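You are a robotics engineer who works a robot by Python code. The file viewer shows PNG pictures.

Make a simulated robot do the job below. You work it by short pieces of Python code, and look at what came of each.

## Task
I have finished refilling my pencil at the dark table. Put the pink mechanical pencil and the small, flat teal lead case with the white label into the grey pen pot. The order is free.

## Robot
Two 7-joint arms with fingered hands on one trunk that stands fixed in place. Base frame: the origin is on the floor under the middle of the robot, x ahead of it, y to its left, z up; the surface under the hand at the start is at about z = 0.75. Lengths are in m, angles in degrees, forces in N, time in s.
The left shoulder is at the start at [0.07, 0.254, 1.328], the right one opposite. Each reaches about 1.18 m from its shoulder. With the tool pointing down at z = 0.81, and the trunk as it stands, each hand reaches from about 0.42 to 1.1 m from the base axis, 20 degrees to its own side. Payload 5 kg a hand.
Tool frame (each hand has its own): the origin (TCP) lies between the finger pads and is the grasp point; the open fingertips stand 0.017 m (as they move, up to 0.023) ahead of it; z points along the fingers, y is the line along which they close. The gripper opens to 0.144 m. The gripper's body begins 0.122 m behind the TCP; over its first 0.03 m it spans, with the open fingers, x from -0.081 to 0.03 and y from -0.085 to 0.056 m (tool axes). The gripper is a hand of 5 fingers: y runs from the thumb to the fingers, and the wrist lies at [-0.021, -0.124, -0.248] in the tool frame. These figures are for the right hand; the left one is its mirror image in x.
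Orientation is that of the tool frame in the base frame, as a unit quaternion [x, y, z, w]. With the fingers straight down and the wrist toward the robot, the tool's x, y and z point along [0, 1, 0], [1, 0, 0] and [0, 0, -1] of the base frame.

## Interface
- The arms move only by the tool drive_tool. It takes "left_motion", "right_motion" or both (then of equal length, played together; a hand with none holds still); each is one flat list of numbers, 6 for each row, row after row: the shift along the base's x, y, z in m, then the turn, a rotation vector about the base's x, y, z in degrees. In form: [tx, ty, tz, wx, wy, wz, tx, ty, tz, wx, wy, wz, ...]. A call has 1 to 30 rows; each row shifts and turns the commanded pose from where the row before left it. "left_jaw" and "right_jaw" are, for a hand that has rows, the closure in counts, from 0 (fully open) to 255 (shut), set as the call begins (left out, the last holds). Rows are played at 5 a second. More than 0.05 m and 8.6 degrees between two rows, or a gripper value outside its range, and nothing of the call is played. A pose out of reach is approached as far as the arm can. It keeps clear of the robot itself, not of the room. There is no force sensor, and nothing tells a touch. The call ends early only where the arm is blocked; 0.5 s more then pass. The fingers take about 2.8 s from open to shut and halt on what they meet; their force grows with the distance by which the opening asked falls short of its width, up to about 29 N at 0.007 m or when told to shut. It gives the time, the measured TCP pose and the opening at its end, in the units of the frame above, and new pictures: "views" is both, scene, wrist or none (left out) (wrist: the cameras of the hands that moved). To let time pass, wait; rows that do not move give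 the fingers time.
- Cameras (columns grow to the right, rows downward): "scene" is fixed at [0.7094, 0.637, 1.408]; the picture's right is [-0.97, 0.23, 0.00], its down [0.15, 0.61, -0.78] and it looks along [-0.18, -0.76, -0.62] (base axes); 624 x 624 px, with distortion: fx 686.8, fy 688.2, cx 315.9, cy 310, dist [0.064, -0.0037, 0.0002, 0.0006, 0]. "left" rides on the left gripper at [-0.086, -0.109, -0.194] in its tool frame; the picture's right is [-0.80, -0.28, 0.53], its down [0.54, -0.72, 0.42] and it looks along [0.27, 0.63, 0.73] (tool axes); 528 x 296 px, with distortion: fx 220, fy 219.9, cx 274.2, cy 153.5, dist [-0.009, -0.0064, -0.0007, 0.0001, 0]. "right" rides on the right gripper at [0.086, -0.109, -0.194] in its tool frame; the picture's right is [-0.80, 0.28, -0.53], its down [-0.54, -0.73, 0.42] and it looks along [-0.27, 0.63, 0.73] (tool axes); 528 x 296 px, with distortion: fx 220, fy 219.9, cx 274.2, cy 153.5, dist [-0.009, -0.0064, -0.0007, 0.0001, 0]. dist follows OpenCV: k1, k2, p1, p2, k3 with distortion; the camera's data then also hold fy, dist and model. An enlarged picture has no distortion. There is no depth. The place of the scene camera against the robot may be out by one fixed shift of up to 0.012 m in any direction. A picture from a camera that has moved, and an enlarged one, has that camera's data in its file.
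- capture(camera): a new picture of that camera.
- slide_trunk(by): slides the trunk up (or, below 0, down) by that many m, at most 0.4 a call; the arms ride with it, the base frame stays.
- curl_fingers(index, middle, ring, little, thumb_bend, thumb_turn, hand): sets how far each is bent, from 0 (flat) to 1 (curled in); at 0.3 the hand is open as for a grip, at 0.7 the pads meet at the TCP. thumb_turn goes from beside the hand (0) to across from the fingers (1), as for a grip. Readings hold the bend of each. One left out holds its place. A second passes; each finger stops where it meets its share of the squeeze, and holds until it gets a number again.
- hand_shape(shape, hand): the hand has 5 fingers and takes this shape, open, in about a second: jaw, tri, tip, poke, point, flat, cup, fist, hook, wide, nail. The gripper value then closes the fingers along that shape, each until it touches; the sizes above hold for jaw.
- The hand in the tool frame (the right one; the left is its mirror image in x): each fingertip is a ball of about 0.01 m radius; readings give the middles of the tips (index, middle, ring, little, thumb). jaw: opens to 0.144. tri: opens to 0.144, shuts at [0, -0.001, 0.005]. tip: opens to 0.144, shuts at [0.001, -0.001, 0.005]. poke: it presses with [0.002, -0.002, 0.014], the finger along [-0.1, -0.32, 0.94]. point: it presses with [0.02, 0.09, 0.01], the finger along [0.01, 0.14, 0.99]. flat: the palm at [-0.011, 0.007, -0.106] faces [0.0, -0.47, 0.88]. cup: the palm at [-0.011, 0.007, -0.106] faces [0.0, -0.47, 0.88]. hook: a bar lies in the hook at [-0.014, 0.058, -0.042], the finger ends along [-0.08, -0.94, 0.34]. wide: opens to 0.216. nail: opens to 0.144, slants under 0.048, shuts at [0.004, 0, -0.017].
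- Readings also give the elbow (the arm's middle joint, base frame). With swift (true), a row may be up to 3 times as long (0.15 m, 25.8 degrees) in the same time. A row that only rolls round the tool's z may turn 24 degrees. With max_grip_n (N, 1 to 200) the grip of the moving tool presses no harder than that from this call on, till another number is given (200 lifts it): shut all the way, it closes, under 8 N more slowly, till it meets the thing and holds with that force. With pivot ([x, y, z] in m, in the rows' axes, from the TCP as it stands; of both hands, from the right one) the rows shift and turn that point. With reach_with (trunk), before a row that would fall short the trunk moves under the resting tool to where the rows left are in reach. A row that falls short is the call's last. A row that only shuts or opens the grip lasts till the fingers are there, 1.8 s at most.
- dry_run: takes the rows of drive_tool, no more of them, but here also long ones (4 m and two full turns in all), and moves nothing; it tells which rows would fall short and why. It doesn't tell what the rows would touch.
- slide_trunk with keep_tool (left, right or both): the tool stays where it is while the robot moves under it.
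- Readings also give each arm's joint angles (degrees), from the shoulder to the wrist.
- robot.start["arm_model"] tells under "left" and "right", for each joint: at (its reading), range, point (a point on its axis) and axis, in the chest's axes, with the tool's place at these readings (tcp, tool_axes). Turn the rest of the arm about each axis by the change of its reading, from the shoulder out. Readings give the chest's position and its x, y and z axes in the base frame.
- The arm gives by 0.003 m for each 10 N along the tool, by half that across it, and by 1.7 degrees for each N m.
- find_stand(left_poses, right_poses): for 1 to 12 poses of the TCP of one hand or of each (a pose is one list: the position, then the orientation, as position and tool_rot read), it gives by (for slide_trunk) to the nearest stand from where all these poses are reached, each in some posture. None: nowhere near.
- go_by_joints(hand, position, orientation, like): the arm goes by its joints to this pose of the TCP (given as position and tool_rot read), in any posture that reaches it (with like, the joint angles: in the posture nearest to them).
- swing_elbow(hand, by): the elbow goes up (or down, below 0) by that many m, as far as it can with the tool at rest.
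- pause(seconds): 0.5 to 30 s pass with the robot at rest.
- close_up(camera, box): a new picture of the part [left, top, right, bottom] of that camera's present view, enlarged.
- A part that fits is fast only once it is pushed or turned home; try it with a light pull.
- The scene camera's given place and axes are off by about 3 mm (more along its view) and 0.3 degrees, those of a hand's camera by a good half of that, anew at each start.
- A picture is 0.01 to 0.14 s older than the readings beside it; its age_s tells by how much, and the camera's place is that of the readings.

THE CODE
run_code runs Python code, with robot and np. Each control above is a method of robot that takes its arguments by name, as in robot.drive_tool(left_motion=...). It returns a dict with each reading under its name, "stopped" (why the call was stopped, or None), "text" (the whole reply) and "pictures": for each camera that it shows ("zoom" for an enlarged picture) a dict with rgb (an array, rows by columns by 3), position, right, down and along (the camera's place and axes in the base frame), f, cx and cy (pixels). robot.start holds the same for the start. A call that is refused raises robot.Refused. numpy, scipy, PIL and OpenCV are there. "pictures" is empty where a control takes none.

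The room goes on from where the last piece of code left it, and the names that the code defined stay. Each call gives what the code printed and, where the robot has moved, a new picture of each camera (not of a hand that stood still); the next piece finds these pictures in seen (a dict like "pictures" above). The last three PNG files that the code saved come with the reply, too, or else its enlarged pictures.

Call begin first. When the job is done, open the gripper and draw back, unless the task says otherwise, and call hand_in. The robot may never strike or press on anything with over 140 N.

Request:
begin()

```text
The code runs in /workdir/runs/start0.
t: 0.0
left_position: [0.6269, 0.2514, 1.14]
left_tool_rot: [0.707, 0.707, -0.001, 0.0]
left_grip_width: 0.1436
left_shape: jaw
left_bend: [0.3, 0.3, 0.3, 0.3, 0.3, 0.97]
left_fingertips: [[-0.0091, 0.0812, 0.0054], [0.0159, 0.0816, 0.0069], [0.0386, 0.0829, 0.0005], [0.0611, 0.0803, -0.0268], [0.0001, -0.0831, 0.003]]
left_joint angles: [53.7, 51.6, -36.7, 132.1, 52.6, -103.6, 55.4]
left_elbow: [0.3334, 0.6049, 1.1664]
right_position: [0.7217, -0.2941, 1.0519]
right_tool_rot: [0.707, 0.707, 0.0, 0.0]
right_grip_width: 0.1437
right_shape: jaw
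right_bend: [0.3, 0.3, 0.3, 0.3, 0.3, 0.97]
right_fingertips: [[0.0093, 0.0806, 0.0053], [-0.0161, 0.0813, 0.006], [-0.0391, 0.0826, 0.0], [-0.0614, 0.0794, -0.0263], [-0.0002, -0.0829, 0.0041]]
right_joint angles: [45.0, 49.5, -35.9, 117.8, 43.6, -90.4, 43.8]
right_elbow: [0.3161, -0.5956, 1.1192]
trunk travel left (down, up): [-0.425, 0.515]
chest position: [0.0059, -0.0003, 1.3278]
chest axes: [[1.0, -0.0002, -0.0051], [0.0002, 1.0, 0.0001], [0.0051, -0.0001, 1.0]]
at 0 s; pictures: scene, right, left
```

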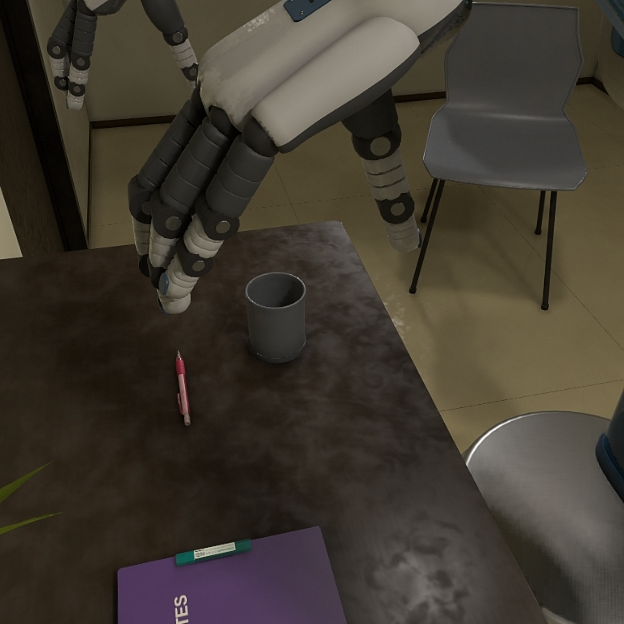

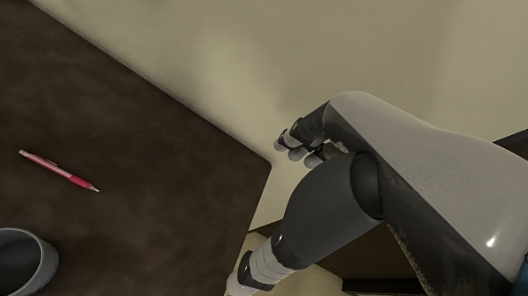

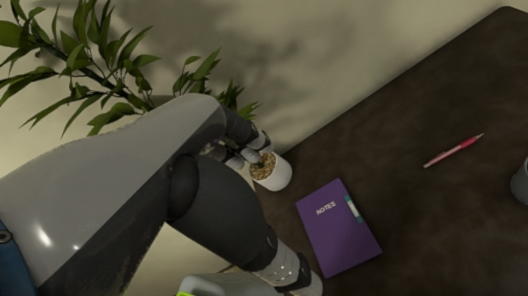

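```python
import numpy as np, cv2
from PIL import Image
print(robot.start.keys())
for k,v in robot.start['pictures'].items():
    print(k,{a:(b if a!='rgb' else b.shape) for a,b in v.items()})
print(robot.start['arm_model'])
Z={}
for n,b in dict(case=[160,500,280,620],pen=[130,335,240,445],pot=[220,255,340,375]).items():
    r=robot.close_up(camera='scene',box=b)
    Z[n]=r['pictures']['zoom']
    print({a:(b if a!='rgb' else b.shape) for a,b in Z[n].items()})
    Image.fromarray(Z[n]['rgb']).save(n+'.png')
```

```text
dict_keys(['stopped', 'text', 't', 'left_position', 'left_tool_rot', 'left_grip_width', 'left_shape', 'left_bend', 'left_fingertips', 'left_joint angles', 'left_elbow', 'right_position', 'right_tool_rot', 'right_grip_width', 'right_shape', 'right_bend', 'right_fingertips', 'right_joint angles', 'right_elbow', 'trunk travel left (down, up)', 'chest position', 'chest axes', 'pictures', 'arm_model'])
scene {'position': array([0.7094, 0.637 , 1.408 ]), 'right': array([-0.9725,  0.233 ,  0.    ]), 'down': array([ 0.1455,  0.6073, -0.781 ]), 'along': array([-0.182 , -0.7595, -0.6245]), 'f': 686.8, 'cx': 315.9, 'cy': 310.0, 'fy': 688.2, 'dist': array([ 0.064 , -0.0037,  0.0002,  0.0006,  0.    ]), 'model': 'radial', 'age_s': 0.052, 'rgb': (624, 624, 3)}
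right {'position': array([ 0.615 , -0.2081,  1.2448]), 'right': array([ 0.2824, -0.7968,  0.5341]), 'down': array([-0.727 , -0.5411, -0.4228]), 'along': array([ 0.6259, -0.2689, -0.7321]), 'f': 220.0, 'cx': 274.2, 'cy': 153.5, 'fy': 219.9, 'dist': array([-0.009 , -0.0064, -0.0007,  0.0001,  0.    ]), 'model': 'radial', 'age_s': 0.046, 'rgb': (296, 528, 3)}
left {'position': array([0.5188, 0.1646, 1.3351]), 'right': array([-0.2844, -0.7955, -0.535 ]), 'down': array([-0.7252,  0.5434, -0.4226]), 'along': array([ 0.627 ,  0.2677, -0.7316]), 'f': 220.0, 'cx': 274.2, 'cy': 153.5, 'fy': 219.9, 'dist': array([-0.009 , -0.0064, -0.0007,  0.0001,  0.    ]), 'model': 'radial', 'age_s': 0.043, 'rgb': (296, 528, 3)}
{'left': {'at': [53.69, 51.59, -36.69, 132.1, 52.56, -103.59, 55.43], 'range': [[-66.0, 170.0], [-23.0, 147.0], [-147.0, 147.0], [2.0, 144.0], [-164.0, 164.0], [-115.0, 115.0], [-172.0, 172.0]], 'point': [[0.0632, 0.1718, 0.0008], [0.0632, 0.2538, 0.0007], [0.1338, 0.3638, -0.0505], [0.3283, 0.6075, -0.1571], [0.4021, 0.5085, -0.0857], [0.4884, 0.2733, 0.0677], [0.5219, 0.2733, 0.024]], 'axis': [[0.0, -1.0, 0.0001], [0.588, 0.0001, 0.8089], [-0.5025, -0.7836, 0.3654], [0.157, -0.4982, -0.8527], [-0.2939, 0.8007, -0.522], [-0.6532, -0.5669, -0.5019], [-0.6092, -0.0001, 0.793]], 'slides': [False, False, False, False, False, False, False], 'tcp': [0.615, 0.252, -0.1794], 'tool_axes': [[0.0004, 1.0, 0.0004], [1.0, -0.0004, 0.0093], [0.0093, 0.0004, -1.0]]}, 'right': {'at': [44.97, 49.48, -35.88, 117.85, 43.56, -90.4, 43.78], 'range': [[-66.0, 170.0], [-23.0, 147.0], [-147.0, 147.0], [2.0, 144.0], [-164.0, 164.0], [-115.0, 115.0], [-172.0, 172.0]], 'point': [[0.0632, -0.1716, 0.0008], [0.0632, -0.2536, 0.0008], [0.128, -0.3604, -0.0634], [0.3104, -0.596, -0.204], [0.4179, -0.5178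, -0.1524], [0.5849, -0.3145, -0.0216], [0.6184, -0.3145, -0.0653]], 'axis': [[0.0, -1.0, 0.0001], [-0.7039, -0.0001, -0.7103], [0.4615, -0.7602, -0.4573], [-0.0249, -0.5263, 0.8499], [0.5685, 0.6919, 0.4451], [0.5486, -0.722, 0.4216], [0.6091, -0.0003, -0.7931]], 'slides': [False, False, False, False, False, False, False], 'tcp': [0.7114, -0.2933, -0.2687], 'tool_axes': [[0.0002, 1.0, -0.0002], [1.0, -0.0002, 0.0092], [0.0092, -0.0002, -1.0]]}}
{'position': array([0.7094, 0.637 , 1.408 ]), 'right': array([-0.9725,  0.233 ,  0.    ]), 'down': array([ 0.1455,  0.6073, -0.781 ]), 'along': array([-0.182 , -0.7595, -0.6245]), 'f': 3596.4, 'cx': 810.1, 'cy': -980.4, 'age_s': 0.052, 'rgb': (624, 624, 3)}
{'position': array([0.7094, 0.637 , 1.408 ]), 'right': array([-0.9725,  0.233 ,  0.    ]), 'down': array([ 0.1455,  0.6073, -0.781 ]), 'along': array([-0.182 , -0.7595, -0.6245]), 'f': 3913.1, 'cx': 1054.6, 'cy': -141.4, 'age_s': 0.052, 'rgb': (624, 624, 3)}
{'position': array([0.7094, 0.637 , 1.408 ]), 'right': array([-0.9725,  0.233 ,  0.    ]), 'down': array([ 0.1455,  0.6073, -0.781 ]), 'along': array([-0.182 , -0.7595, -0.6245]), 'f': 3574.9, 'cx': 498.6, 'cy': 286.0, 'age_s': 0.052, 'rgb': (624, 624, 3)}
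at 0 s; pictures: case.png, pen.png, pot.png
```

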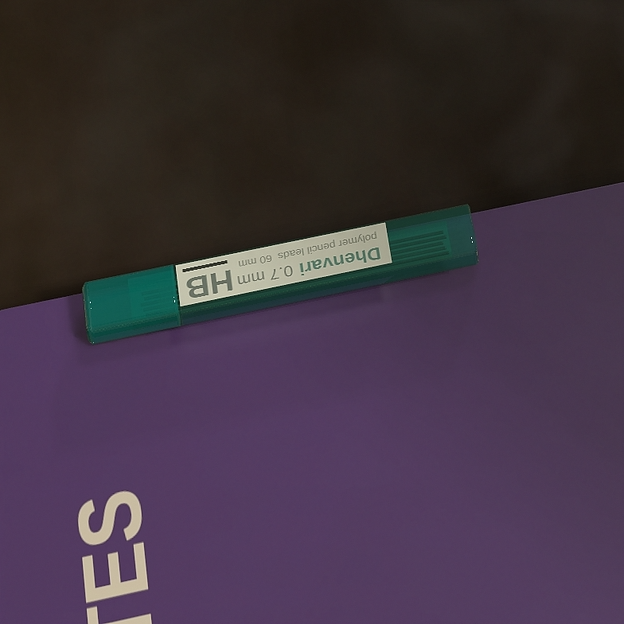

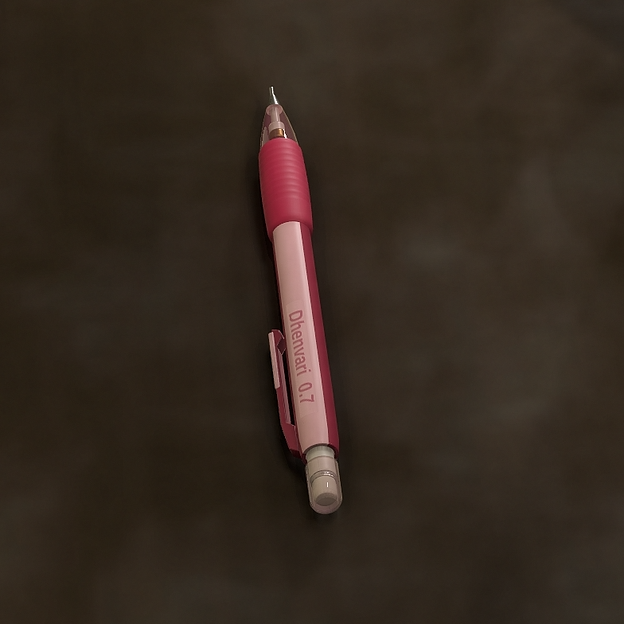

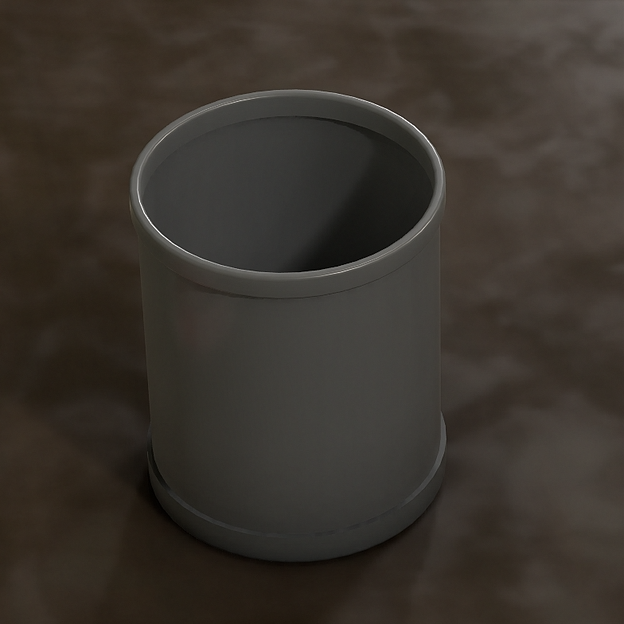

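```python
from scipy.spatial.transform import Rotation as R
def ray(c,u,v):
    fy=c.get('fy',c['f'])
    if 'dist' in c and c['dist'] is not None:
        K=np.array([[c['f'],0,c['cx']],[0,fy,c['cy']],[0,0,1]])
        x,y=cv2.undistortPoints(np.array([[[u,v]]],float),K,np.array(c['dist'],float))[0,0]
    else:
        x,y=(u-c['cx'])/c['f'],(v-c['cy'])/fy
    d=np.array(c['right'])*x+np.array(c['down'])*y+np.array(c['along'])
    return np.array(c['position']),d/np.linalg.norm(d)
def onz(c,u,v,z):
    o,d=ray(c,u,v); return o+d*(z-o[2])/d[2]
def proj(c,P):
    P=np.atleast_2d(P)-c['position']
    M=np.array([c['right'],c['down'],c['along']])
    q=P@M.T
    fy=c.get('fy',c['f'])
    K=np.array([[c['f'],0,c['cx']],[0,fy,c['cy']],[0,0,1]])
    D=np.array(c['dist'],float) if 'dist' in c else np.zeros(5)
    return cv2.projectPoints(q,np.zeros(3),np.zeros(3),K,D)[0][:,0]
def tri(*rs):
    A=np.zeros((3,3));b=np.zeros(3)
    for o,d in rs:
        M=np.eye(3)-np.outer(d,d);A+=M;b+=M@o
    p=np.linalg.solve(A,b)
    return p,[float(np.linalg.norm(np.cross(p-o,d))) for o,d in rs]
np.set_printoptions(precision=4,suppress=True)
def zoom(cam,box,name):
    r=robot.close_up(camera=cam,box=box); Z[name]=r['pictures']['zoom']
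    Image.fromarray(Z[name]['rgb']).save(name+'.png'); return Z[name]
zoom('left',[280,170,400,290],'Lcase')
zoom('left',[410,105,500,195],'Lpen')
zoom('right',[0,130,166,296],'Rpen')
for z in (0.75,):
    print(onz(Z['pen'],272,88,z+.005),onz(Z['pen'],326,510,z+.005))
    print(onz(Z['case'],85,305,z+.02),onz(Z['case'],475,230,z+.02))
    print(onz(Z['pot'],298,480,z))
for n in ('Lcase','Lpen','Rpen'): print(Z[n]['rgb'].shape)
```

```text
[ 0.7299 -0.1136  0.755 ] [0.7296 0.0296 0.755 ]
[0.7561 0.2208 0.77  ] [0.6789 0.2223 0.77  ]
[ 0.5915 -0.0928  0.75  ]
(296, 528, 3)
(296, 528, 3)
(296, 528, 3)
at 0 s; pictures: Lcase.png, Lpen.png, Rpen.png
```

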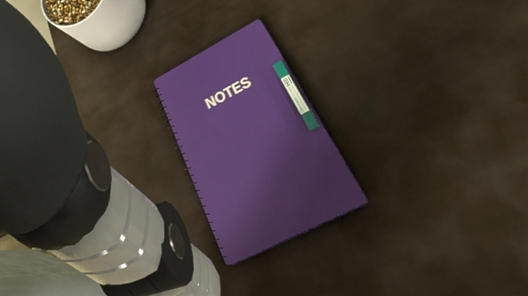

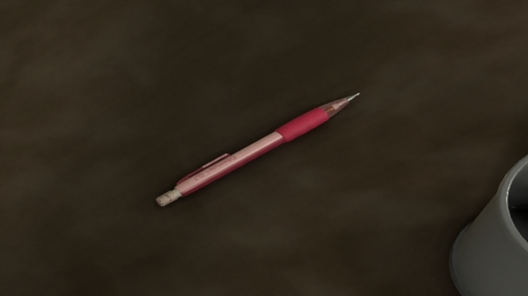

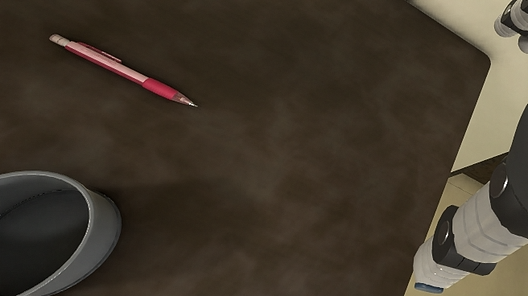

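```python
print('tip',tri(ray(Z['pen'],272,87),ray(Z['Lpen'],359,93.5),ray(Z['Rpen'],197.5,106)))
print('tip LR',tri(ray(Z['Lpen'],359,93.5),ray(Z['Rpen'],197.5,106)))
print('end',tri(ray(Z['pen'],326,503),ray(Z['Lpen'],158,202.5),ray(Z['Rpen'],51,37.5)))
print('end LR',tri(ray(Z['Lpen'],158,202.5),ray(Z['Rpen'],51,37.5)))
zoom('left',[332,185,380,233],'Lcase2')
S0=robot.start['pictures']['scene']
print('nb corners',tri(ray(S0,118,569),ray(Z['Lcase'],260,18)),tri(ray(S0,320,527),ray(Z['Lcase'],367,201)))
Image.fromarray(Z['Lcase2']['rgb']).resize((1056,592),Image.BICUBIC).save('Lcase2.png')
zoom('left',[468,140,528,220],'Lpot')
zoom('right',[0,210,100,296],'Rpot')
```

```text
tip (array([ 0.7236, -0.1012,  0.7606]), [0.007309439150246781, 0.006295009646258552, 0.0011970487964746948])
tip LR (array([ 0.722 , -0.1003,  0.7536]), [0.001846869609029317, 0.0018468696090293449])
end (array([0.7228, 0.0364, 0.7587]), [0.007506560623180052, 0.005609925793014425, 0.0023867546336130596])
end LR (array([0.721 , 0.0387, 0.7522]), [0.0007940247370853449, 0.0007940247370853261])
nb corners (array([0.8083, 0.2187, 0.7649]), [0.00620891242292148, 0.006208912422921399]) (array([0.5999, 0.2198, 0.7663]), [0.004955525504009913, 0.004955525504009799])
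at 0 s; pictures: Lcase2.png, Lpot.png, Rpot.png
```

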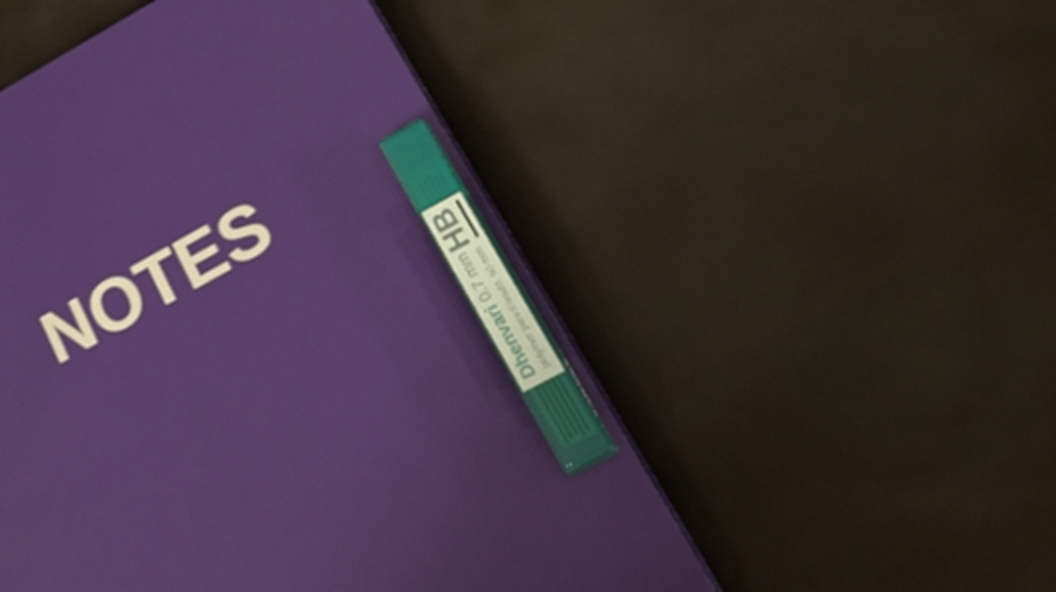

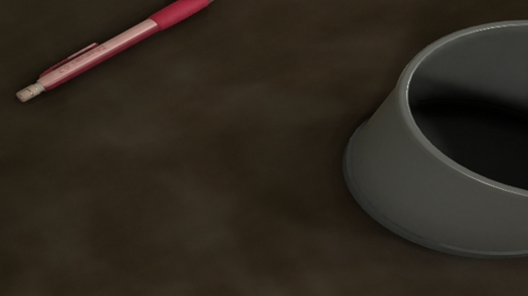

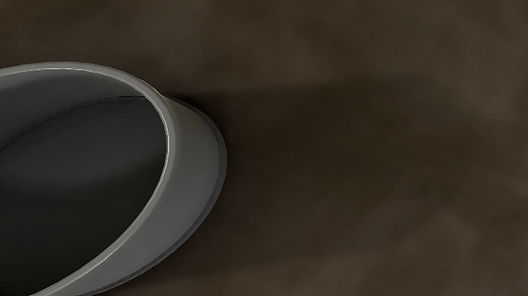

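```python
from scipy.optimize import least_squares
# label corners: scene zoom vs left zoom (left picture was shown 2x)
sc=[(176,265),(178,306),(385,222),(389,262)]
lc=[(461,192),(421,213),(564,372),(523,392)]
# scene camera shift from the points seen by both hand cameras
def res(s):
    out=[]
    for (u,v),P in (((272,87),[0.722,-0.1003,0.7536]),((326,503),[0.721,0.0387,0.7530])):
        o,d=ray(Z['pen'],u,v); out+=list(np.cross(np.array(P)-o-s,d))
    for a,b in zip(sc,lc):
        o,d=ray(Z['case'],*a); o2,d2=ray(Z['Lcase2'],b[0]/2,b[1]/2)
        n=np.cross(d,d2);n/=np.linalg.norm(n); out.append((o+s-o2)@n*0.5)
    return np.r_[out,0.05*s]
sh=least_squares(res,np.zeros(3)).x; print('shift',sh,res(sh))
def shifted(c,s=None):
    c=dict(c); c['position']=np.array(c['position'])+(sh if s is None else s); return c
for a,b in zip(sc,lc):
    print(tri(ray(shifted(Z['case']),*a),ray(Z['Lcase2'],b[0]/2,b[1]/2)))
rimS=[(131,190),(289,90),(444,185),(288,280),(180,118),(400,115),(175,255),(400,252)]
rimL=[(398,92),(470,26),(420,155),(480,190),(415,55)]
rimR=[(60,62),(130,78),(177,140),(150,215),(70,283)]
def resp(p):
    out=[]
    for c,pts in ((shifted(Z['pot']),rimS),(Z['Lpot'],rimL),(Z['Rpot'],rimR)):
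        for u,v in pts:
            q=onz(c,u,v,p[2]); out.append(np.hypot(q[0]-p[0],q[1]-p[1])-p[3])
    return out
f=least_squares(resp,[0.58,-0.08,0.85,0.04]); print('pot',f.x,np.array(resp(f.x)))
r=robot.hand_shape(shape='nail',hand='left'); print(r['text'])
r=robot.drive_tool(left_motion=[0]*6*2,left_jaw=200); print(r['text'])
```

```text
shift [-0.0082  0.0095 -0.0045] [-0.0004  0.0003 -0.0004  0.0006 -0.      0.      0.0001  0.0003  0.0002
  0.0003 -0.0004  0.0005 -0.0002]
(array([0.7295, 0.2252, 0.7646]), [0.00014440634450881435, 0.00014440634450885336])
(array([0.7298, 0.2346, 0.7647]), [0.00034950072403863296, 0.00034950072403871276])
(array([0.6877, 0.2256, 0.7649]), [0.00021448949638118206, 0.0002144894963811521])
(array([0.6881, 0.2346, 0.7647]), [0.0003320051692658213, 0.0003320051692661521])
pot [ 0.5816 -0.0873  0.8449  0.0416] [-0.001  -0.0001 -0.001  -0.001  -0.0001 -0.0002 -0.0009  0.0001 -0.0014
 -0.0002  0.0017  0.0016 -0.0008  0.0009  0.0008  0.0016  0.0009 -0.001 ]
t: 0.9
left_position: [0.627, 0.2517, 1.1403]
left_tool_rot: [0.707, 0.707, 0.0, -0.001]
left_grip_width: 0.1402
left_shape: nail
left_bend: [0.32, 0.9, 0.94, 0.93, 0.31, 0.97]
left_fingertips: [[0.0005, 0.0754, 0.0048], [0.0131, -0.0051, -0.0605], [0.0359, -0.0117, -0.076], [0.0522, -0.013, -0.0806], [0.0001, -0.0831, 0.003]]
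left_joint angles: [53.7, 51.6, -36.7, 132.0, 52.5, -103.7, 55.4]
left_elbow: [0.3346, 0.6064, 1.1678]
right_position: [0.7218, -0.2937, 1.0518]
right_tool_rot: [0.707, 0.707, 0.0, 0.0]
right_grip_width: 0.1437
right_shape: jaw
right_bend: [0.3, 0.3, 0.3, 0.3, 0.3, 0.97]
right_fingertips: [[0.0093, 0.0806, 0.0053], [-0.0161, 0.0813, 0.006], [-0.0391, 0.0826, 0.0], [-0.0614, 0.0794, -0.0263], [-0.0002, -0.0829, 0.0041]]
right_joint angles: [45.0, 49.4, -35.9, 117.8, 43.6, -90.4, 43.8]
right_elbow: [0.317, -0.5931, 1.1231]
trunk travel left (down, up): [-0.425, 0.515]
chest position: [0.0057, -0.0003, 1.3278]
chest axes: [[1.0, 0.0, -0.005], [0.0, 1.0, 0.0001], [0.005, -0.0001, 1.0]]
t: 4.2
left_position: [0.6249, 0.2508, 1.1412]
left_tool_rot: [0.707, 0.707, -0.001, 0.0]
left_grip_width: 0.0295
left_shape: nail
left_bend: [0.71, 0.93, 0.95, 0.96, 0.48, 1.0]
left_fingertips: [[-0.0035, 0.0261, -0.0159], [0.0122, -0.0057, -0.0664], [0.0353, -0.0102, -0.0781], [0.0522, -0.0119, -0.0872], [-0.0034, -0.0272, -0.019]]
left_joint angles: [53.7, 51.6, -36.6, 132.3, 52.7, -103.8, 55.6]
left_elbow: [0.3353, 0.6041, 1.1696]
right_position: [0.7218, -0.2939, 1.0517]
right_tool_rot: [0.707, 0.707, 0.0, 0.0]
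right_grip_width: 0.1437
right_shape: jaw
right_bend: [0.3, 0.3, 0.3, 0.3, 0.3, 0.97]
right_fingertips: [[0.0093, 0.0806, 0.0053], [-0.0161, 0.0813, 0.006], [-0.0391, 0.0826, 0.0], [-0.0614, 0.0794, -0.0263], [-0.0002, -0.0829, 0.0041]]
right_joint angles: [45.0, 49.4, -35.9, 117.8, 43.6, -90.4, 43.8]
right_elbow: [0.3141, -0.5945, 1.1208]
left joints allow a turn about the tool's z of: [230.0, -120.0]
trunk travel left (down, up): [-0.425, 0.515]
chest position: [0.0058, -0.0004, 1.3278]
chest axes: [[1.0, 0.0, -0.005], [0.0, 1.0, 0.0001], [0.005, -0.0001, 1.0]]
at 4 s; pictures: scene, left
```

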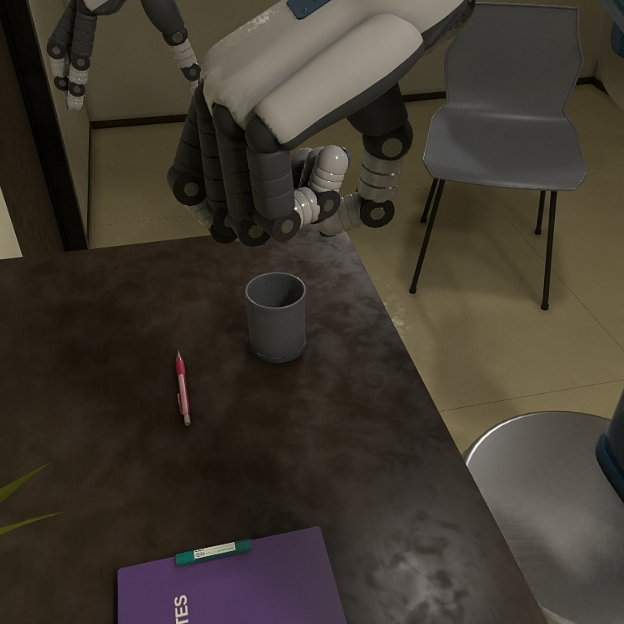

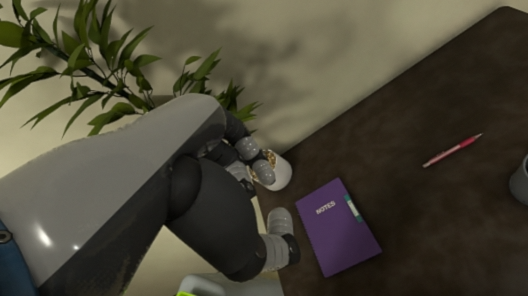

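```python
zoom('scene',[150,120,430,300],'hand1')
zoom('left',[200,120,340,290],'hand2')
for j in (210,220,230,240,255):
    r=robot.drive_tool(left_motion=[0]*6*2,left_jaw=j); print(j,r['left_grip_width'],r['left_fingertips'][0],r['left_fingertips'][4],r['left_bend'])
zoom('left',[210,140,330,260],'hand3')
```

```text
210 0.0244 [-0.0042, 0.0232, -0.0161] [-0.0036, -0.0233, -0.0178] [0.72, 0.93, 0.95, 0.96, 0.48, 1.0]
220 0.0188 [-0.0044, 0.02, -0.0156] [-0.004, -0.0199, -0.0179] [0.72, 0.93, 0.95, 0.96, 0.5, 1.0]
230 0.0141 [-0.004, 0.0181, -0.0163] [-0.0033, -0.0181, -0.0179] [0.73, 0.93, 0.95, 0.96, 0.51, 1.0]
240 0.0088 [-0.0054, 0.0142, -0.0166] [-0.0028, -0.0153, -0.0178] [0.74, 0.93, 0.95, 0.96, 0.53, 1.0]
255 0.0 [-0.0074, 0.0074, -0.0167] [-0.0029, -0.0082, -0.0185] [0.76, 0.95, 0.97, 0.98, 0.58, 1.0]
at 9 s; pictures: scene, left, hand1.png, hand2.png, hand3.png
```

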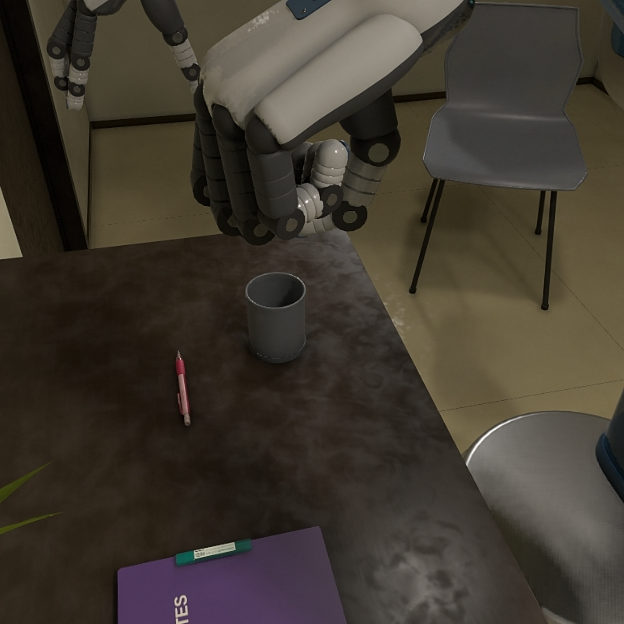

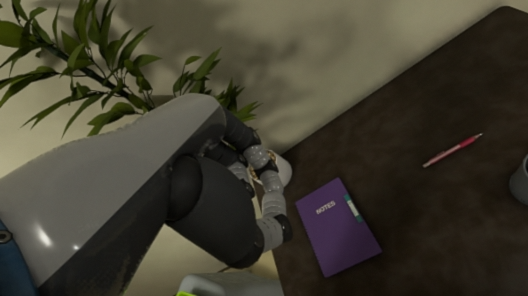

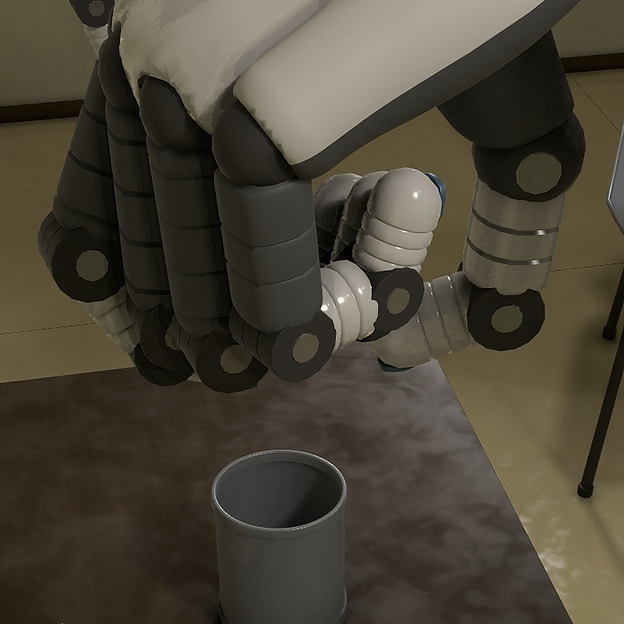

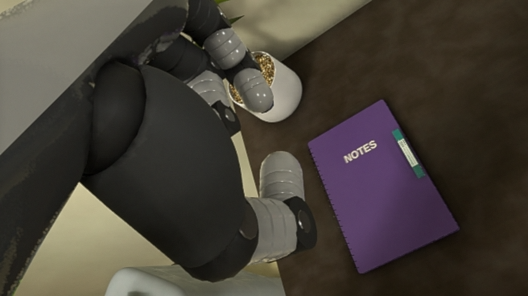

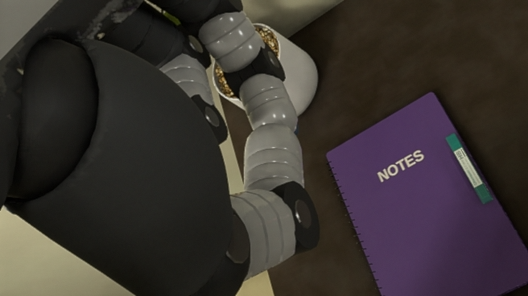

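```python
Ss=shifted(S0); L0=robot.start['pictures']['left']; R0=robot.start['pictures']['right']
print('table edge',onz(Ss,343,222,.748),onz(Ss,545,620,.748),onz(Ss,0,260,.748),onz(R0,270,165,.748),onz(L0,510,6,.748))
print('notebook',[onz(Z['Lcase'],u,v,.759) for u,v in ((260,18),(367,201),(226,264),(153,81))])
print('plant pot',onz(L0,277,178,.75))
print('case',[onz(Z['Lcase2'],u/2,v/2,.7645) for u,v in ((380,145),(422,121),(612,452),(568,473))])
ST={}
def upd(r):
    for k,v in r.items():
        if k not in('pictures','text'): ST[k]=v
    return r
upd(r)
def pose(h): return np.array(ST[h+'_position']),R.from_quat(ST[h+'_tool_rot'])
def rows_to(p0,R0_,p1,R1,step=0.03,ang=6.0):
    dp=np.array(p1)-p0; rv=np.degrees((R1*R0_.inv()).as_rotvec())
    n=max(1,int(np.ceil(max(np.linalg.norm(dp)/step,np.linalg.norm(rv)/ang))))
    return [list(dp/n)+list(rv/n)]*n
def flat(rows): return [float(x) for row in rows for x in row]
def move(h,p,Rt=None,step=0.03,ang=6.0,quiet=False,**kw):
    p0,Rc=pose(h); rows=rows_to(p0,Rc,p,Rc if Rt is None else Rt,step,ang)
    for i in range(0,len(rows),30):
        r=upd(robot.drive_tool(**{h+'_motion':flat(rows[i:i+30])},**kw))
        if r['stopped']: print('STOPPED',r['stopped']); break
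    p1,R1=pose(h)
    if not quiet: print(h,'at',p1,'err',p1-np.array(p),'rot err',np.degrees((R1*(Rc if Rt is None else Rt).inv()).as_rotvec()).round(1),'w',ST[h+'_grip_width'],'q',ST[h+'_joint angles'],'elbow',ST[h+'_elbow'])
    return r
def dry(h,way,start=None):
    p0,Rc=pose(h) if start is None else start; rows=[]
    for p,Rt in way:
        rows+=[list(np.array(p)-p0)+list(np.degrees((Rt*Rc.inv()).as_rotvec()))]; p0,Rc=np.array(p),Rt
    r=robot.dry_run(**{h+'_motion':flat(rows)}); print(r['text']); return r
Rd=R.from_matrix(np.array([[0,1,0],[1,0,0],[0,0,-1]]).T)
def Rz(a): return R.from_euler('z',a,degrees=True)
def Ry(a): return R.from_euler('y',a,degrees=True)
def Rx(a): return R.from_euler('x',a,degrees=True)
Rcase=Rz(90)*Rd
def Rins(yaw,tilt):  # right hand, index side down; tilt = fingers below horizontal
    return Rz(yaw)*Rd*Ry(-(90-tilt))*R.identity()
for t in (0,20): print(Rins(90,t).as_matrix())
dry('left',[([0.55,0.42,1.0],Rz(10)*Ry(-50)*Rd),([0.57,0.38,0.85],Rz(10)*Ry(-50)*Rd)])
dry('right',[([0.72,-0.05,1.02],Rz(45)*Rd),([0.74,0.23,0.95],Rcase),([0.74,0.23,0.755],Rcase),([0.74,0.23,0.95],Rcase),([0.62,-0.05,1.0],Rcase),([0.58,-0.087,0.98],Rins(110,15)),([0.58,-0.087,0.86],Rins(110,15))])
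```

```text
table edge [ 0.4027 -0.3876  0.748 ] [0.4066 0.3659 0.748 ] [ 0.9887 -0.4015  0.748 ] [ 0.9936 -0.3914  0.748 ] [ 0.9819 -0.3987  0.748 ]
notebook [array([0.8048, 0.2214, 0.759 ]), array([0.5963, 0.2223, 0.759 ]), array([0.5972, 0.3709, 0.759 ]), array([0.8047, 0.3713, 0.759 ])]
plant pot [0.9229 0.4016 0.75  ]
case [array([0.7467, 0.2351, 0.7645]), array([0.7468, 0.2248, 0.7645]), array([0.6701, 0.2255, 0.7645]), array([0.6703, 0.235 , 0.7645])]
[[-0.  0.  1.]
 [ 0.  1. -0.]
 [-1.  0. -0.]]
[[-0.342   0.      0.9397]
 [ 0.      1.     -0.    ]
 [-0.9397  0.     -0.342 ]]
left hand would fall short: row 1, 2 (row 1: joint 4 at its end (1 is at the shoulder); short by 0.156 m and 35.0 degrees; another posture of the arm reaches the last pose; with reach_with the robot looks for a place from which the rows are in reach)
left fingertips at the last pose, as now bent (base frame): [[0.563, 0.373, 0.867], [0.511, 0.383, 0.893], [0.495, 0.403, 0.897], [0.485, 0.418, 0.902], [0.551, 0.375, 0.857]]
every row is in reach
right fingertips at the last pose, as now bent (base frame): [[0.554, -0.009, 0.85], [0.56, -0.006, 0.874], [0.56, -0.005, 0.898], [0.543, -0.014, 0.926], [0.61, -0.163, 0.859]]
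at 9 s; pictures: scene
```

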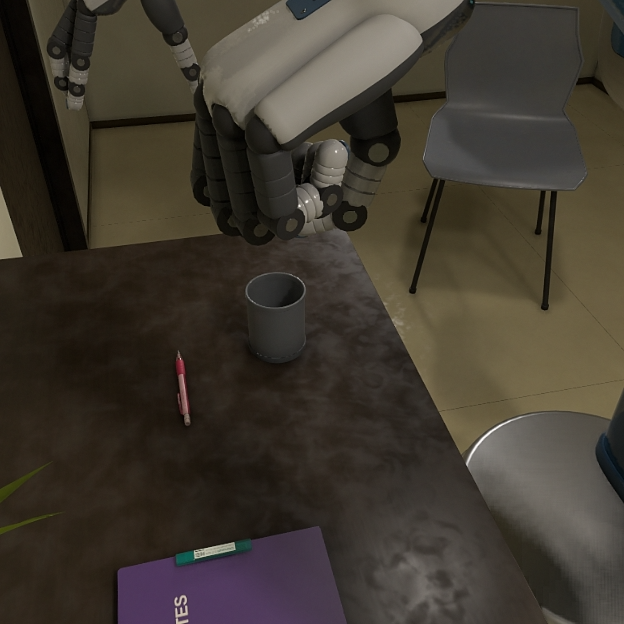

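```python
camL=np.array([-0.086,-0.109,-0.194])
pL,RL=np.array(robot.start['left_position']),R.from_quat(robot.start['left_tool_rot'])
camL_ax=np.array([RL.inv().apply(L0[k]) for k in('right','down','along')])
def camview(p,Rt,P):
    c=dict(L0); c['position']=np.array(p)+Rt.apply(camL)
    for k,a in zip(('right','down','along'),camL_ax): c[k]=Rt.apply(a)
    return c['position'],proj(c,P)
for p,Rt in (([0.58,0.38,0.85],Rz(10)*Ry(-50)*Rd),([0.58,0.38,0.82],Rz(0)*Ry(-40)*Rd),([0.56,0.38,0.82],Rz(0)*Ry(-30)*Rd),([0.56,0.40,0.82],Rz(-10)*Ry(-45)*Rd)):
    print(camview(p,Rt,[[0.74,0.23,0.76]]))
    dry('left',[([0.62,0.38,0.92],Rd),(p,Rt)])
```

```text
(array([0.3796, 0.2573, 0.8912]), array([[431.9842, 160.5183]]))
every row is in reach
left fingertips at the last pose, as now bent (base frame): [[0.573, 0.373, 0.867], [0.521, 0.383, 0.893], [0.505, 0.403, 0.897], [0.495, 0.418, 0.902], [0.561, 0.375, 0.857]]
(array([0.3718, 0.294 , 0.8985]), array([[385.6879, 135.0746]]))
every row is in reach
left fingertips at the last pose, as now bent (base frame): [[0.575, 0.374, 0.838], [0.53, 0.393, 0.873], [0.519, 0.416, 0.878], [0.513, 0.432, 0.884], [0.562, 0.378, 0.83]]
(array([0.3686, 0.294 , 0.9335]), array([[370.3431, 116.6914]]))
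every row is in reach
left fingertips at the last pose, as now bent (base frame): [[0.558, 0.374, 0.839], [0.52, 0.393, 0.881], [0.51, 0.416, 0.888], [0.505, 0.432, 0.895], [0.544, 0.378, 0.833]]
(array([0.3341, 0.3525, 0.8801]), array([[375.7332, 142.6636]]))
every row is in reach
left fingertips at the last pose, as now bent (base frame): [[0.552, 0.395, 0.838], [0.509, 0.422, 0.868], [0.501, 0.447, 0.872], [0.497, 0.464, 0.878], [0.541, 0.401, 0.829]]
at 9 s; pictures: scene
```

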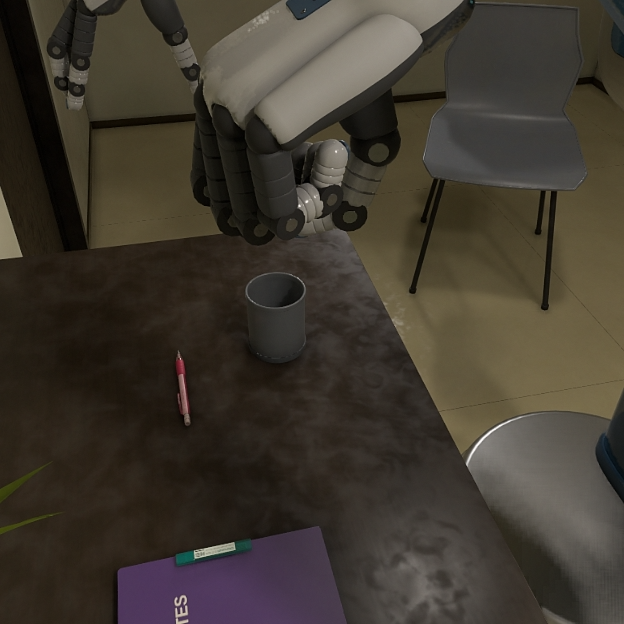

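```python
move('left',[0.59,0.33,0.94],Rd)
move('left',[0.58,0.37,0.84],Rz(8)*Ry(-48)*Rd)
upd(robot.hand_shape(shape='nail',hand='right'))
r=upd(robot.drive_tool(right_motion=[0]*12,right_jaw=208)); print(r['right_grip_width'],r['right_fingertips'])
c=robot.capture(camera='left')['pictures']['left']; u,v=proj(c,[0.71,0.23,0.762])[0]; print(u,v)
zoom('left',[u-50,v-28,u+50,v+28],'Lc3')
Image.fromarray(Z['Lc3']['rgb']).resize((1056,592),Image.BICUBIC).save('Lc3.png')
```

```text
left at [0.5896 0.3317 0.9407] err [-0.0004  0.0017  0.0007] rot err [-0.1  0.1  0. ] w 0.0 q [25.4, 68.3, -38.2, 132.9, 37.9, -73.6, 56.5] elbow [0.1793, 0.6791, 1.1636]
left at [0.5814 0.3699 0.8409] err [ 0.0014 -0.0001  0.0009] rot err [ 0.  -0.1  0.2] w 0.0 q [-13.2, 60.7, -37.8, 124.0, -61.6, -59.1, 108.6] elbow [0.0409, 0.649, 1.0789]
0.0253 [[0.0044, 0.024, -0.0164], [-0.0122, -0.0051, -0.0668], [-0.0364, -0.0105, -0.0788], [-0.0523, -0.0112, -0.0881], [0.0029, -0.0245, -0.0177]]
419.0359222500846 162.54498647780875
at 19 s; pictures: scene, right, left, Lc3.png
```

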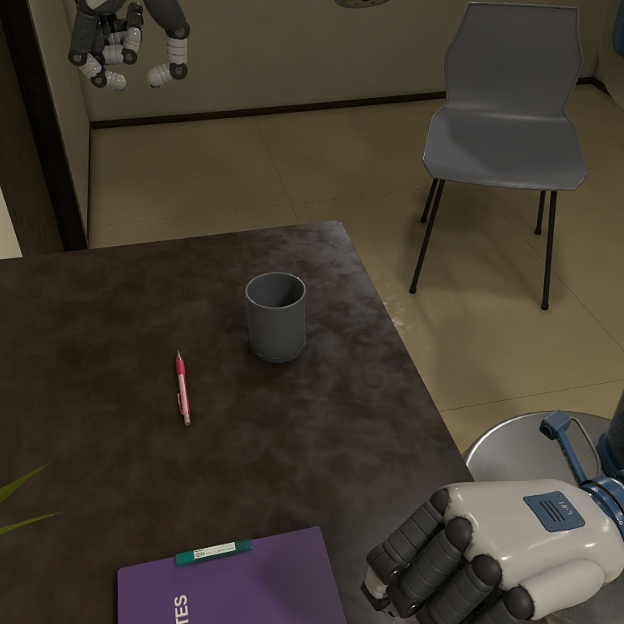

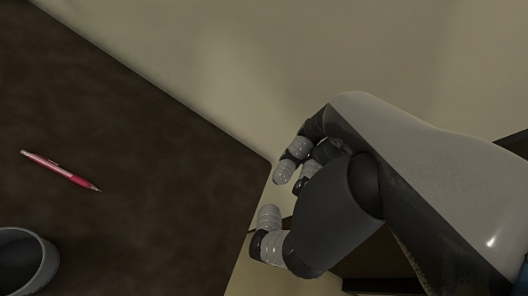

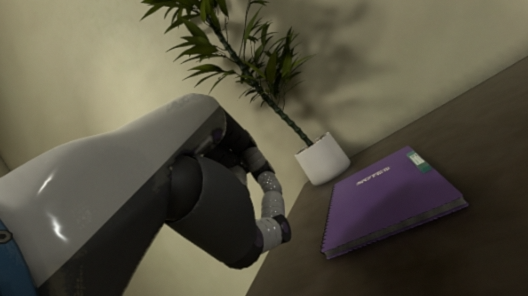

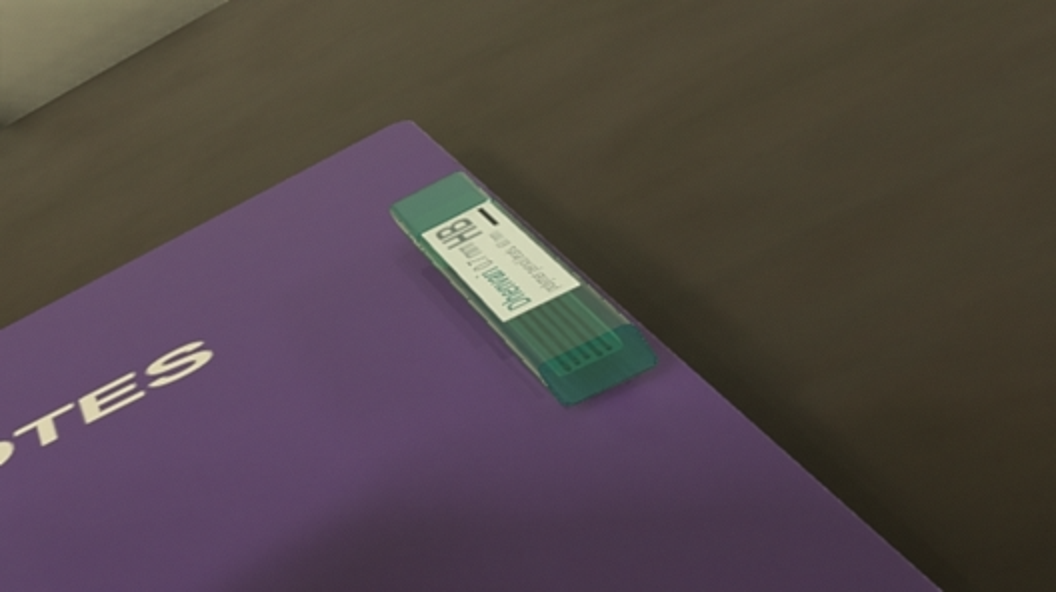

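```python
l3=[(491,200),(421,234),(581,283),(503,322)]
for a,b,c in zip(sc,lc,l3):
    print(tri(ray(shifted(Z['case']),*a),ray(Z['Lcase2'],b[0]/2,b[1]/2),ray(Z['Lc3'],c[0]/2,c[1]/2)), tri(ray(Z['Lcase2'],b[0]/2,b[1]/2),ray(Z['Lc3'],c[0]/2,c[1]/2))[0])
print('nb far corner',tri(ray(Z['Lcase'],260,18),ray(Z['Lc3'],410/2,119/2)))
for z in (0.9,1.0,1.1): print('leaf',onz(Ss,50,463,z),onz(Ss,62,513,z))
move('right',[0.72,-0.05,1.0],Rz(45)*Rd)
move('right',[0.735,0.20,0.90],Rcase)
```

```text
(array([0.7291, 0.2257, 0.7674]), [0.0011964294189576695, 0.0010267251751787674, 0.001027387553467774]) [0.7278 0.2252 0.7689]
(array([0.7294, 0.2351, 0.7675]), [0.001113859864389831, 0.0011627241337637119, 0.0009690684625011953]) [0.7279 0.2346 0.769 ]
(array([0.6875, 0.226 , 0.7679]), [0.001246770537002377, 0.0010617942906478088, 0.0010621861327311391]) [0.6862 0.2255 0.7694]
(array([0.6879, 0.2351, 0.7676]), [0.001123780731699272, 0.0011778330997203217, 0.0009624795242381696]) [0.6866 0.2346 0.769 ]
nb far corner (array([0.8041, 0.222 , 0.7607]), [0.0007766678226974186, 0.0007766678226973687])
leaf [0.8416 0.1942 0.9   ] [0.8284 0.2518 0.9   ]
leaf [0.8137 0.284  1.    ] [0.8031 0.3302 1.    ]
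leaf [0.7858 0.3739 1.1   ] [0.7778 0.4086 1.1   ]
right at [ 0.7181 -0.0505  1.0005] err [-0.0019 -0.0005  0.0005] rot err [ 0.1  0.2 -0.1] w 0.0253 q [50.4, 31.2, -47.9, 108.3, 53.4, -79.2, 11.9] elbow [0.4041, -0.4732, 1.081]
right at [0.7359 0.2006 0.9005] err [0.0009 0.0006 0.0005] rot err [-0.  -0.1  0.3] w 0.0253 q [57.6, 3.6, -59.3, 70.1, 71.6, -71.4, -38.7] elbow [0.4751, -0.2499, 1.0931]
at 24 s; pictures: scene, right
```

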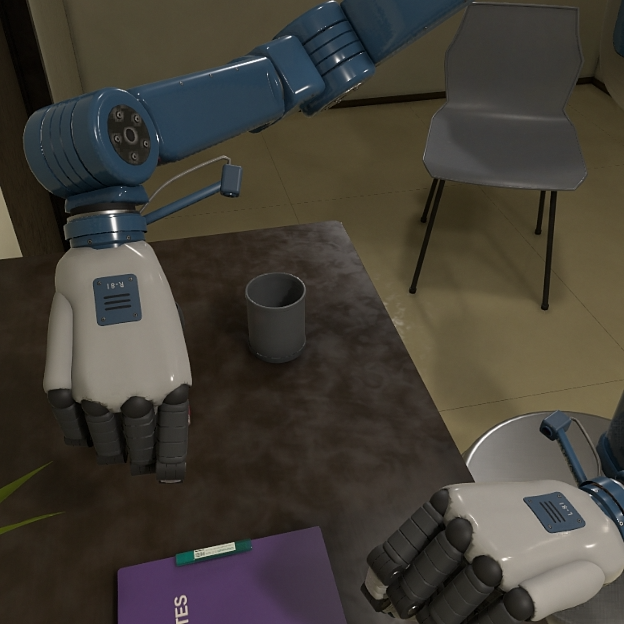

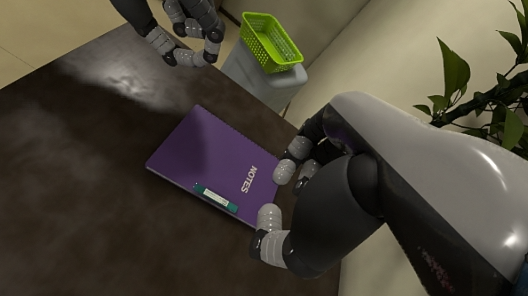

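```python
move('right',[0.739,0.230,0.80],Rcase,step=0.02)
def zoomat(cam,P,half,name,scale=2):
    c=robot.capture(camera=cam)['pictures'][cam]
    if cam=='scene': c=shifted(c)
    u,v=proj(c,P)[0]; H,W=c['rgb'].shape[:2]; hv=half*H/W
    u=min(max(u,half),W-half); v=min(max(v,hv),H-hv)
    z=zoom(cam,[float(u-half),float(v-hv),float(u+half),float(v+hv)],name)
    if cam=='scene': Z[name]=z=shifted(z); scale=1
    im=Image.fromarray(z['rgb']); im.resize((im.width*scale,im.height*scale),Image.BICUBIC).save(name+'.png'); return z
zoomat('right',[0.72,0.23,0.78],70,'Rc4')
zoomat('left',[0.73,0.23,0.785],60,'Lc4')
print(ST['right_fingertips'])
```

```text
right at [0.7391 0.2288 0.7998] err [ 0.0001 -0.0012 -0.0002] rot err [-0.1 -0.2 -0.1] w 0.0253 q [54.3, -1.2, -62.9, 58.5, 71.0, -63.1, -45.5] elbow [0.4581, -0.2111, 1.0698]
[[0.0044, 0.024, -0.0164], [-0.0122, -0.0051, -0.0668], [-0.0364, -0.0105, -0.0788], [-0.0523, -0.0112, -0.0881], [0.0029, -0.0245, -0.0177]]
at 26 s; pictures: scene, right, Rc4.png, Lc4.png
```

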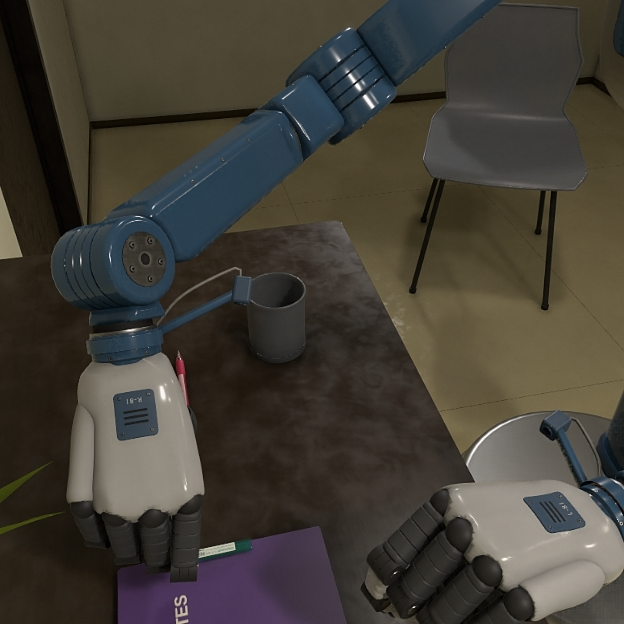

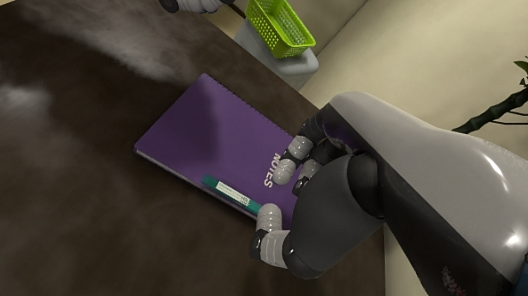

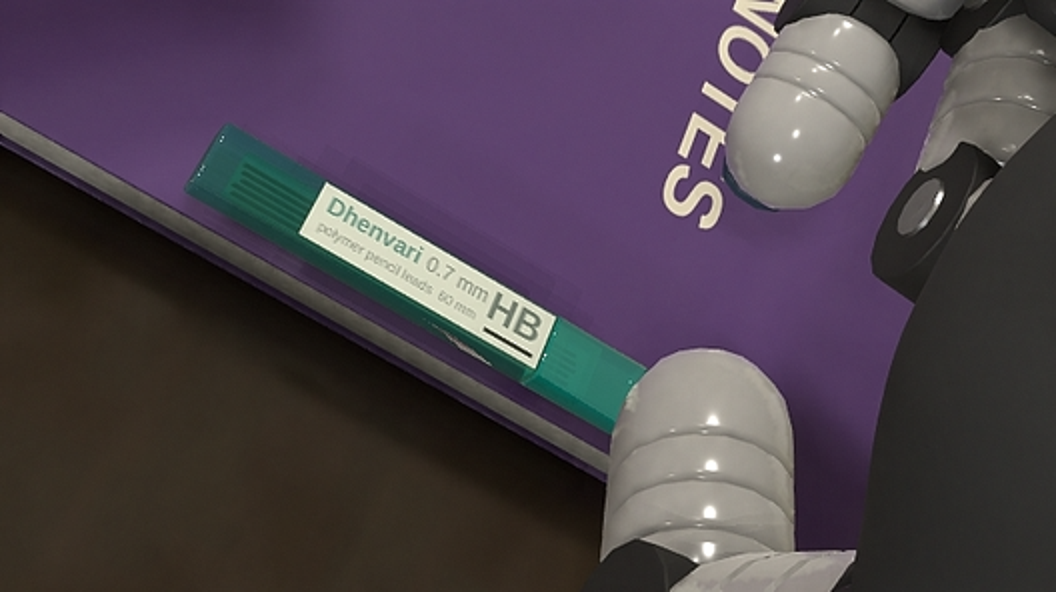

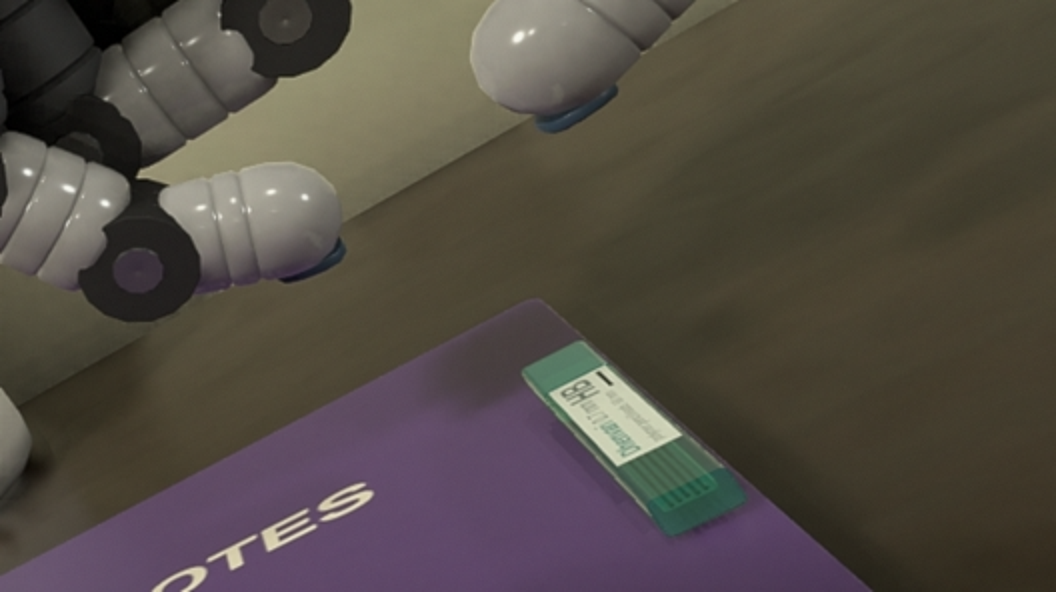

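```python
r4=[(535,370),(555,318),(299,233),(326,182)]
l4=[(606,364),(550,392),(682,435),(618,466)]
for a,b,c in zip(r4,l4,lc):
    A=ray(Z['Rc4'],a[0]/2,a[1]/2);B=ray(Z['Lc4'],b[0]/2,b[1]/2);C=ray(Z['Lcase2'],c[0]/2,c[1]/2)
    print(tri(A,B),tri(A,B,C)[0])
def onplane(c,u,v,ax,val):
    o,d=ray(c,u,v); return o+d*(val-o[ax])/d[ax]
p,Rt=pose('right')
tips=p+Rt.apply(np.array(ST['right_fingertips'])); print(tips[[0,4]])
print('proj tips L',proj(Z['Lc4'],tips[[0,4]])*2,'R',proj(Z['Rc4'],tips[[0,4]])*2)
for n,(u,v) in dict(ind_nail_front=(346,250),ind_nail_low=(335,266),th_nail_front=(536,122),th_nail_low=(548,132),ind_c=(290,215),th_c=(530,55)).items():
    print(n,onplane(Z['Lc4'],u/2,v/2,0,0.735))
print('case cap top edges',onplane(Z['Lc4'],528/2,378/2,0,0.739),onplane(Z['Lc4'],590/2,347/2,0,0.739))
print('nb corner',tri(ray(seen['right'],135.5,149),ray(Z['Lcase'],367,201)))
def virt(c,target,name,half=0.05,size=800,up=(0,0,1),aspect=0.7):
    o=np.array(c['position']); a=np.array(target)-o; D=np.linalg.norm(a); a/=D
    rt=np.cross(a,up); rt/=np.linalg.norm(rt); dn=np.cross(a,rt)
    f=size/2/half*D; H=int(size*aspect)
    v=dict(position=o,right=rt,down=dn,along=a,f=f,cx=size/2,cy=H/2)
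    K1=np.array([[c['f'],0,c['cx']],[0,c['f'],c['cy']],[0,0,1]]);K2=np.array([[f,0,size/2],[0,f,H/2],[0,0,1]])
    Hm=K2@np.array([rt,dn,a])@np.linalg.inv(np.array([c['right'],c['down'],c['along']]))@np.linalg.inv(K1)
    v['rgb']=cv2.warpPerspective(c['rgb'],Hm,(size,H),flags=cv2.INTER_CUBIC); Z[name]=v
    Image.fromarray(v['rgb']).save(name+'.png'); return v
virt(Z['Lc4'],[0.735,0.23,0.785],'V4',half=0.06)
```

```text
(array([0.729 , 0.2255, 0.7688]), [2.870224034745414e-06, 2.87022403474989e-06]) [0.7284 0.2252 0.7689]
(array([0.7288, 0.2346, 0.7688]), [4.611929745776316e-05, 4.611929745772804e-05]) [0.7284 0.2344 0.769 ]
(array([0.6878, 0.2257, 0.7688]), [7.585125659629763e-05, 7.58512565962132e-05]) [0.6871 0.2256 0.7689]
(array([0.6877, 0.2348, 0.7688]), [6.247042147958617e-05, 6.24704214795761e-05]) [0.6871 0.2346 0.7689]
[[0.7347 0.2528 0.8161]
 [0.7361 0.2043 0.8175]]
proj tips L [[283.0543 211.1116]
 [561.1328  39.9756]] R [[786.2998 137.7574]
 [697.5052 451.0036]]
ind_nail_front [0.735  0.2481 0.8048]
ind_nail_low [0.735  0.2509 0.8033]
th_nail_front [0.735  0.2139 0.808 ]
th_nail_low [0.735  0.2133 0.8056]
ind_c [0.735  0.2523 0.8149]
th_c [0.735  0.2093 0.8181]
case cap top edges [0.739  0.2357 0.7692] [0.739  0.2253 0.7691]
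nb corner (array([0.5977, 0.2237, 0.7553]), [0.0013481328068301625, 0.0013481328068300955])
at 26 s; pictures: V4.png
```

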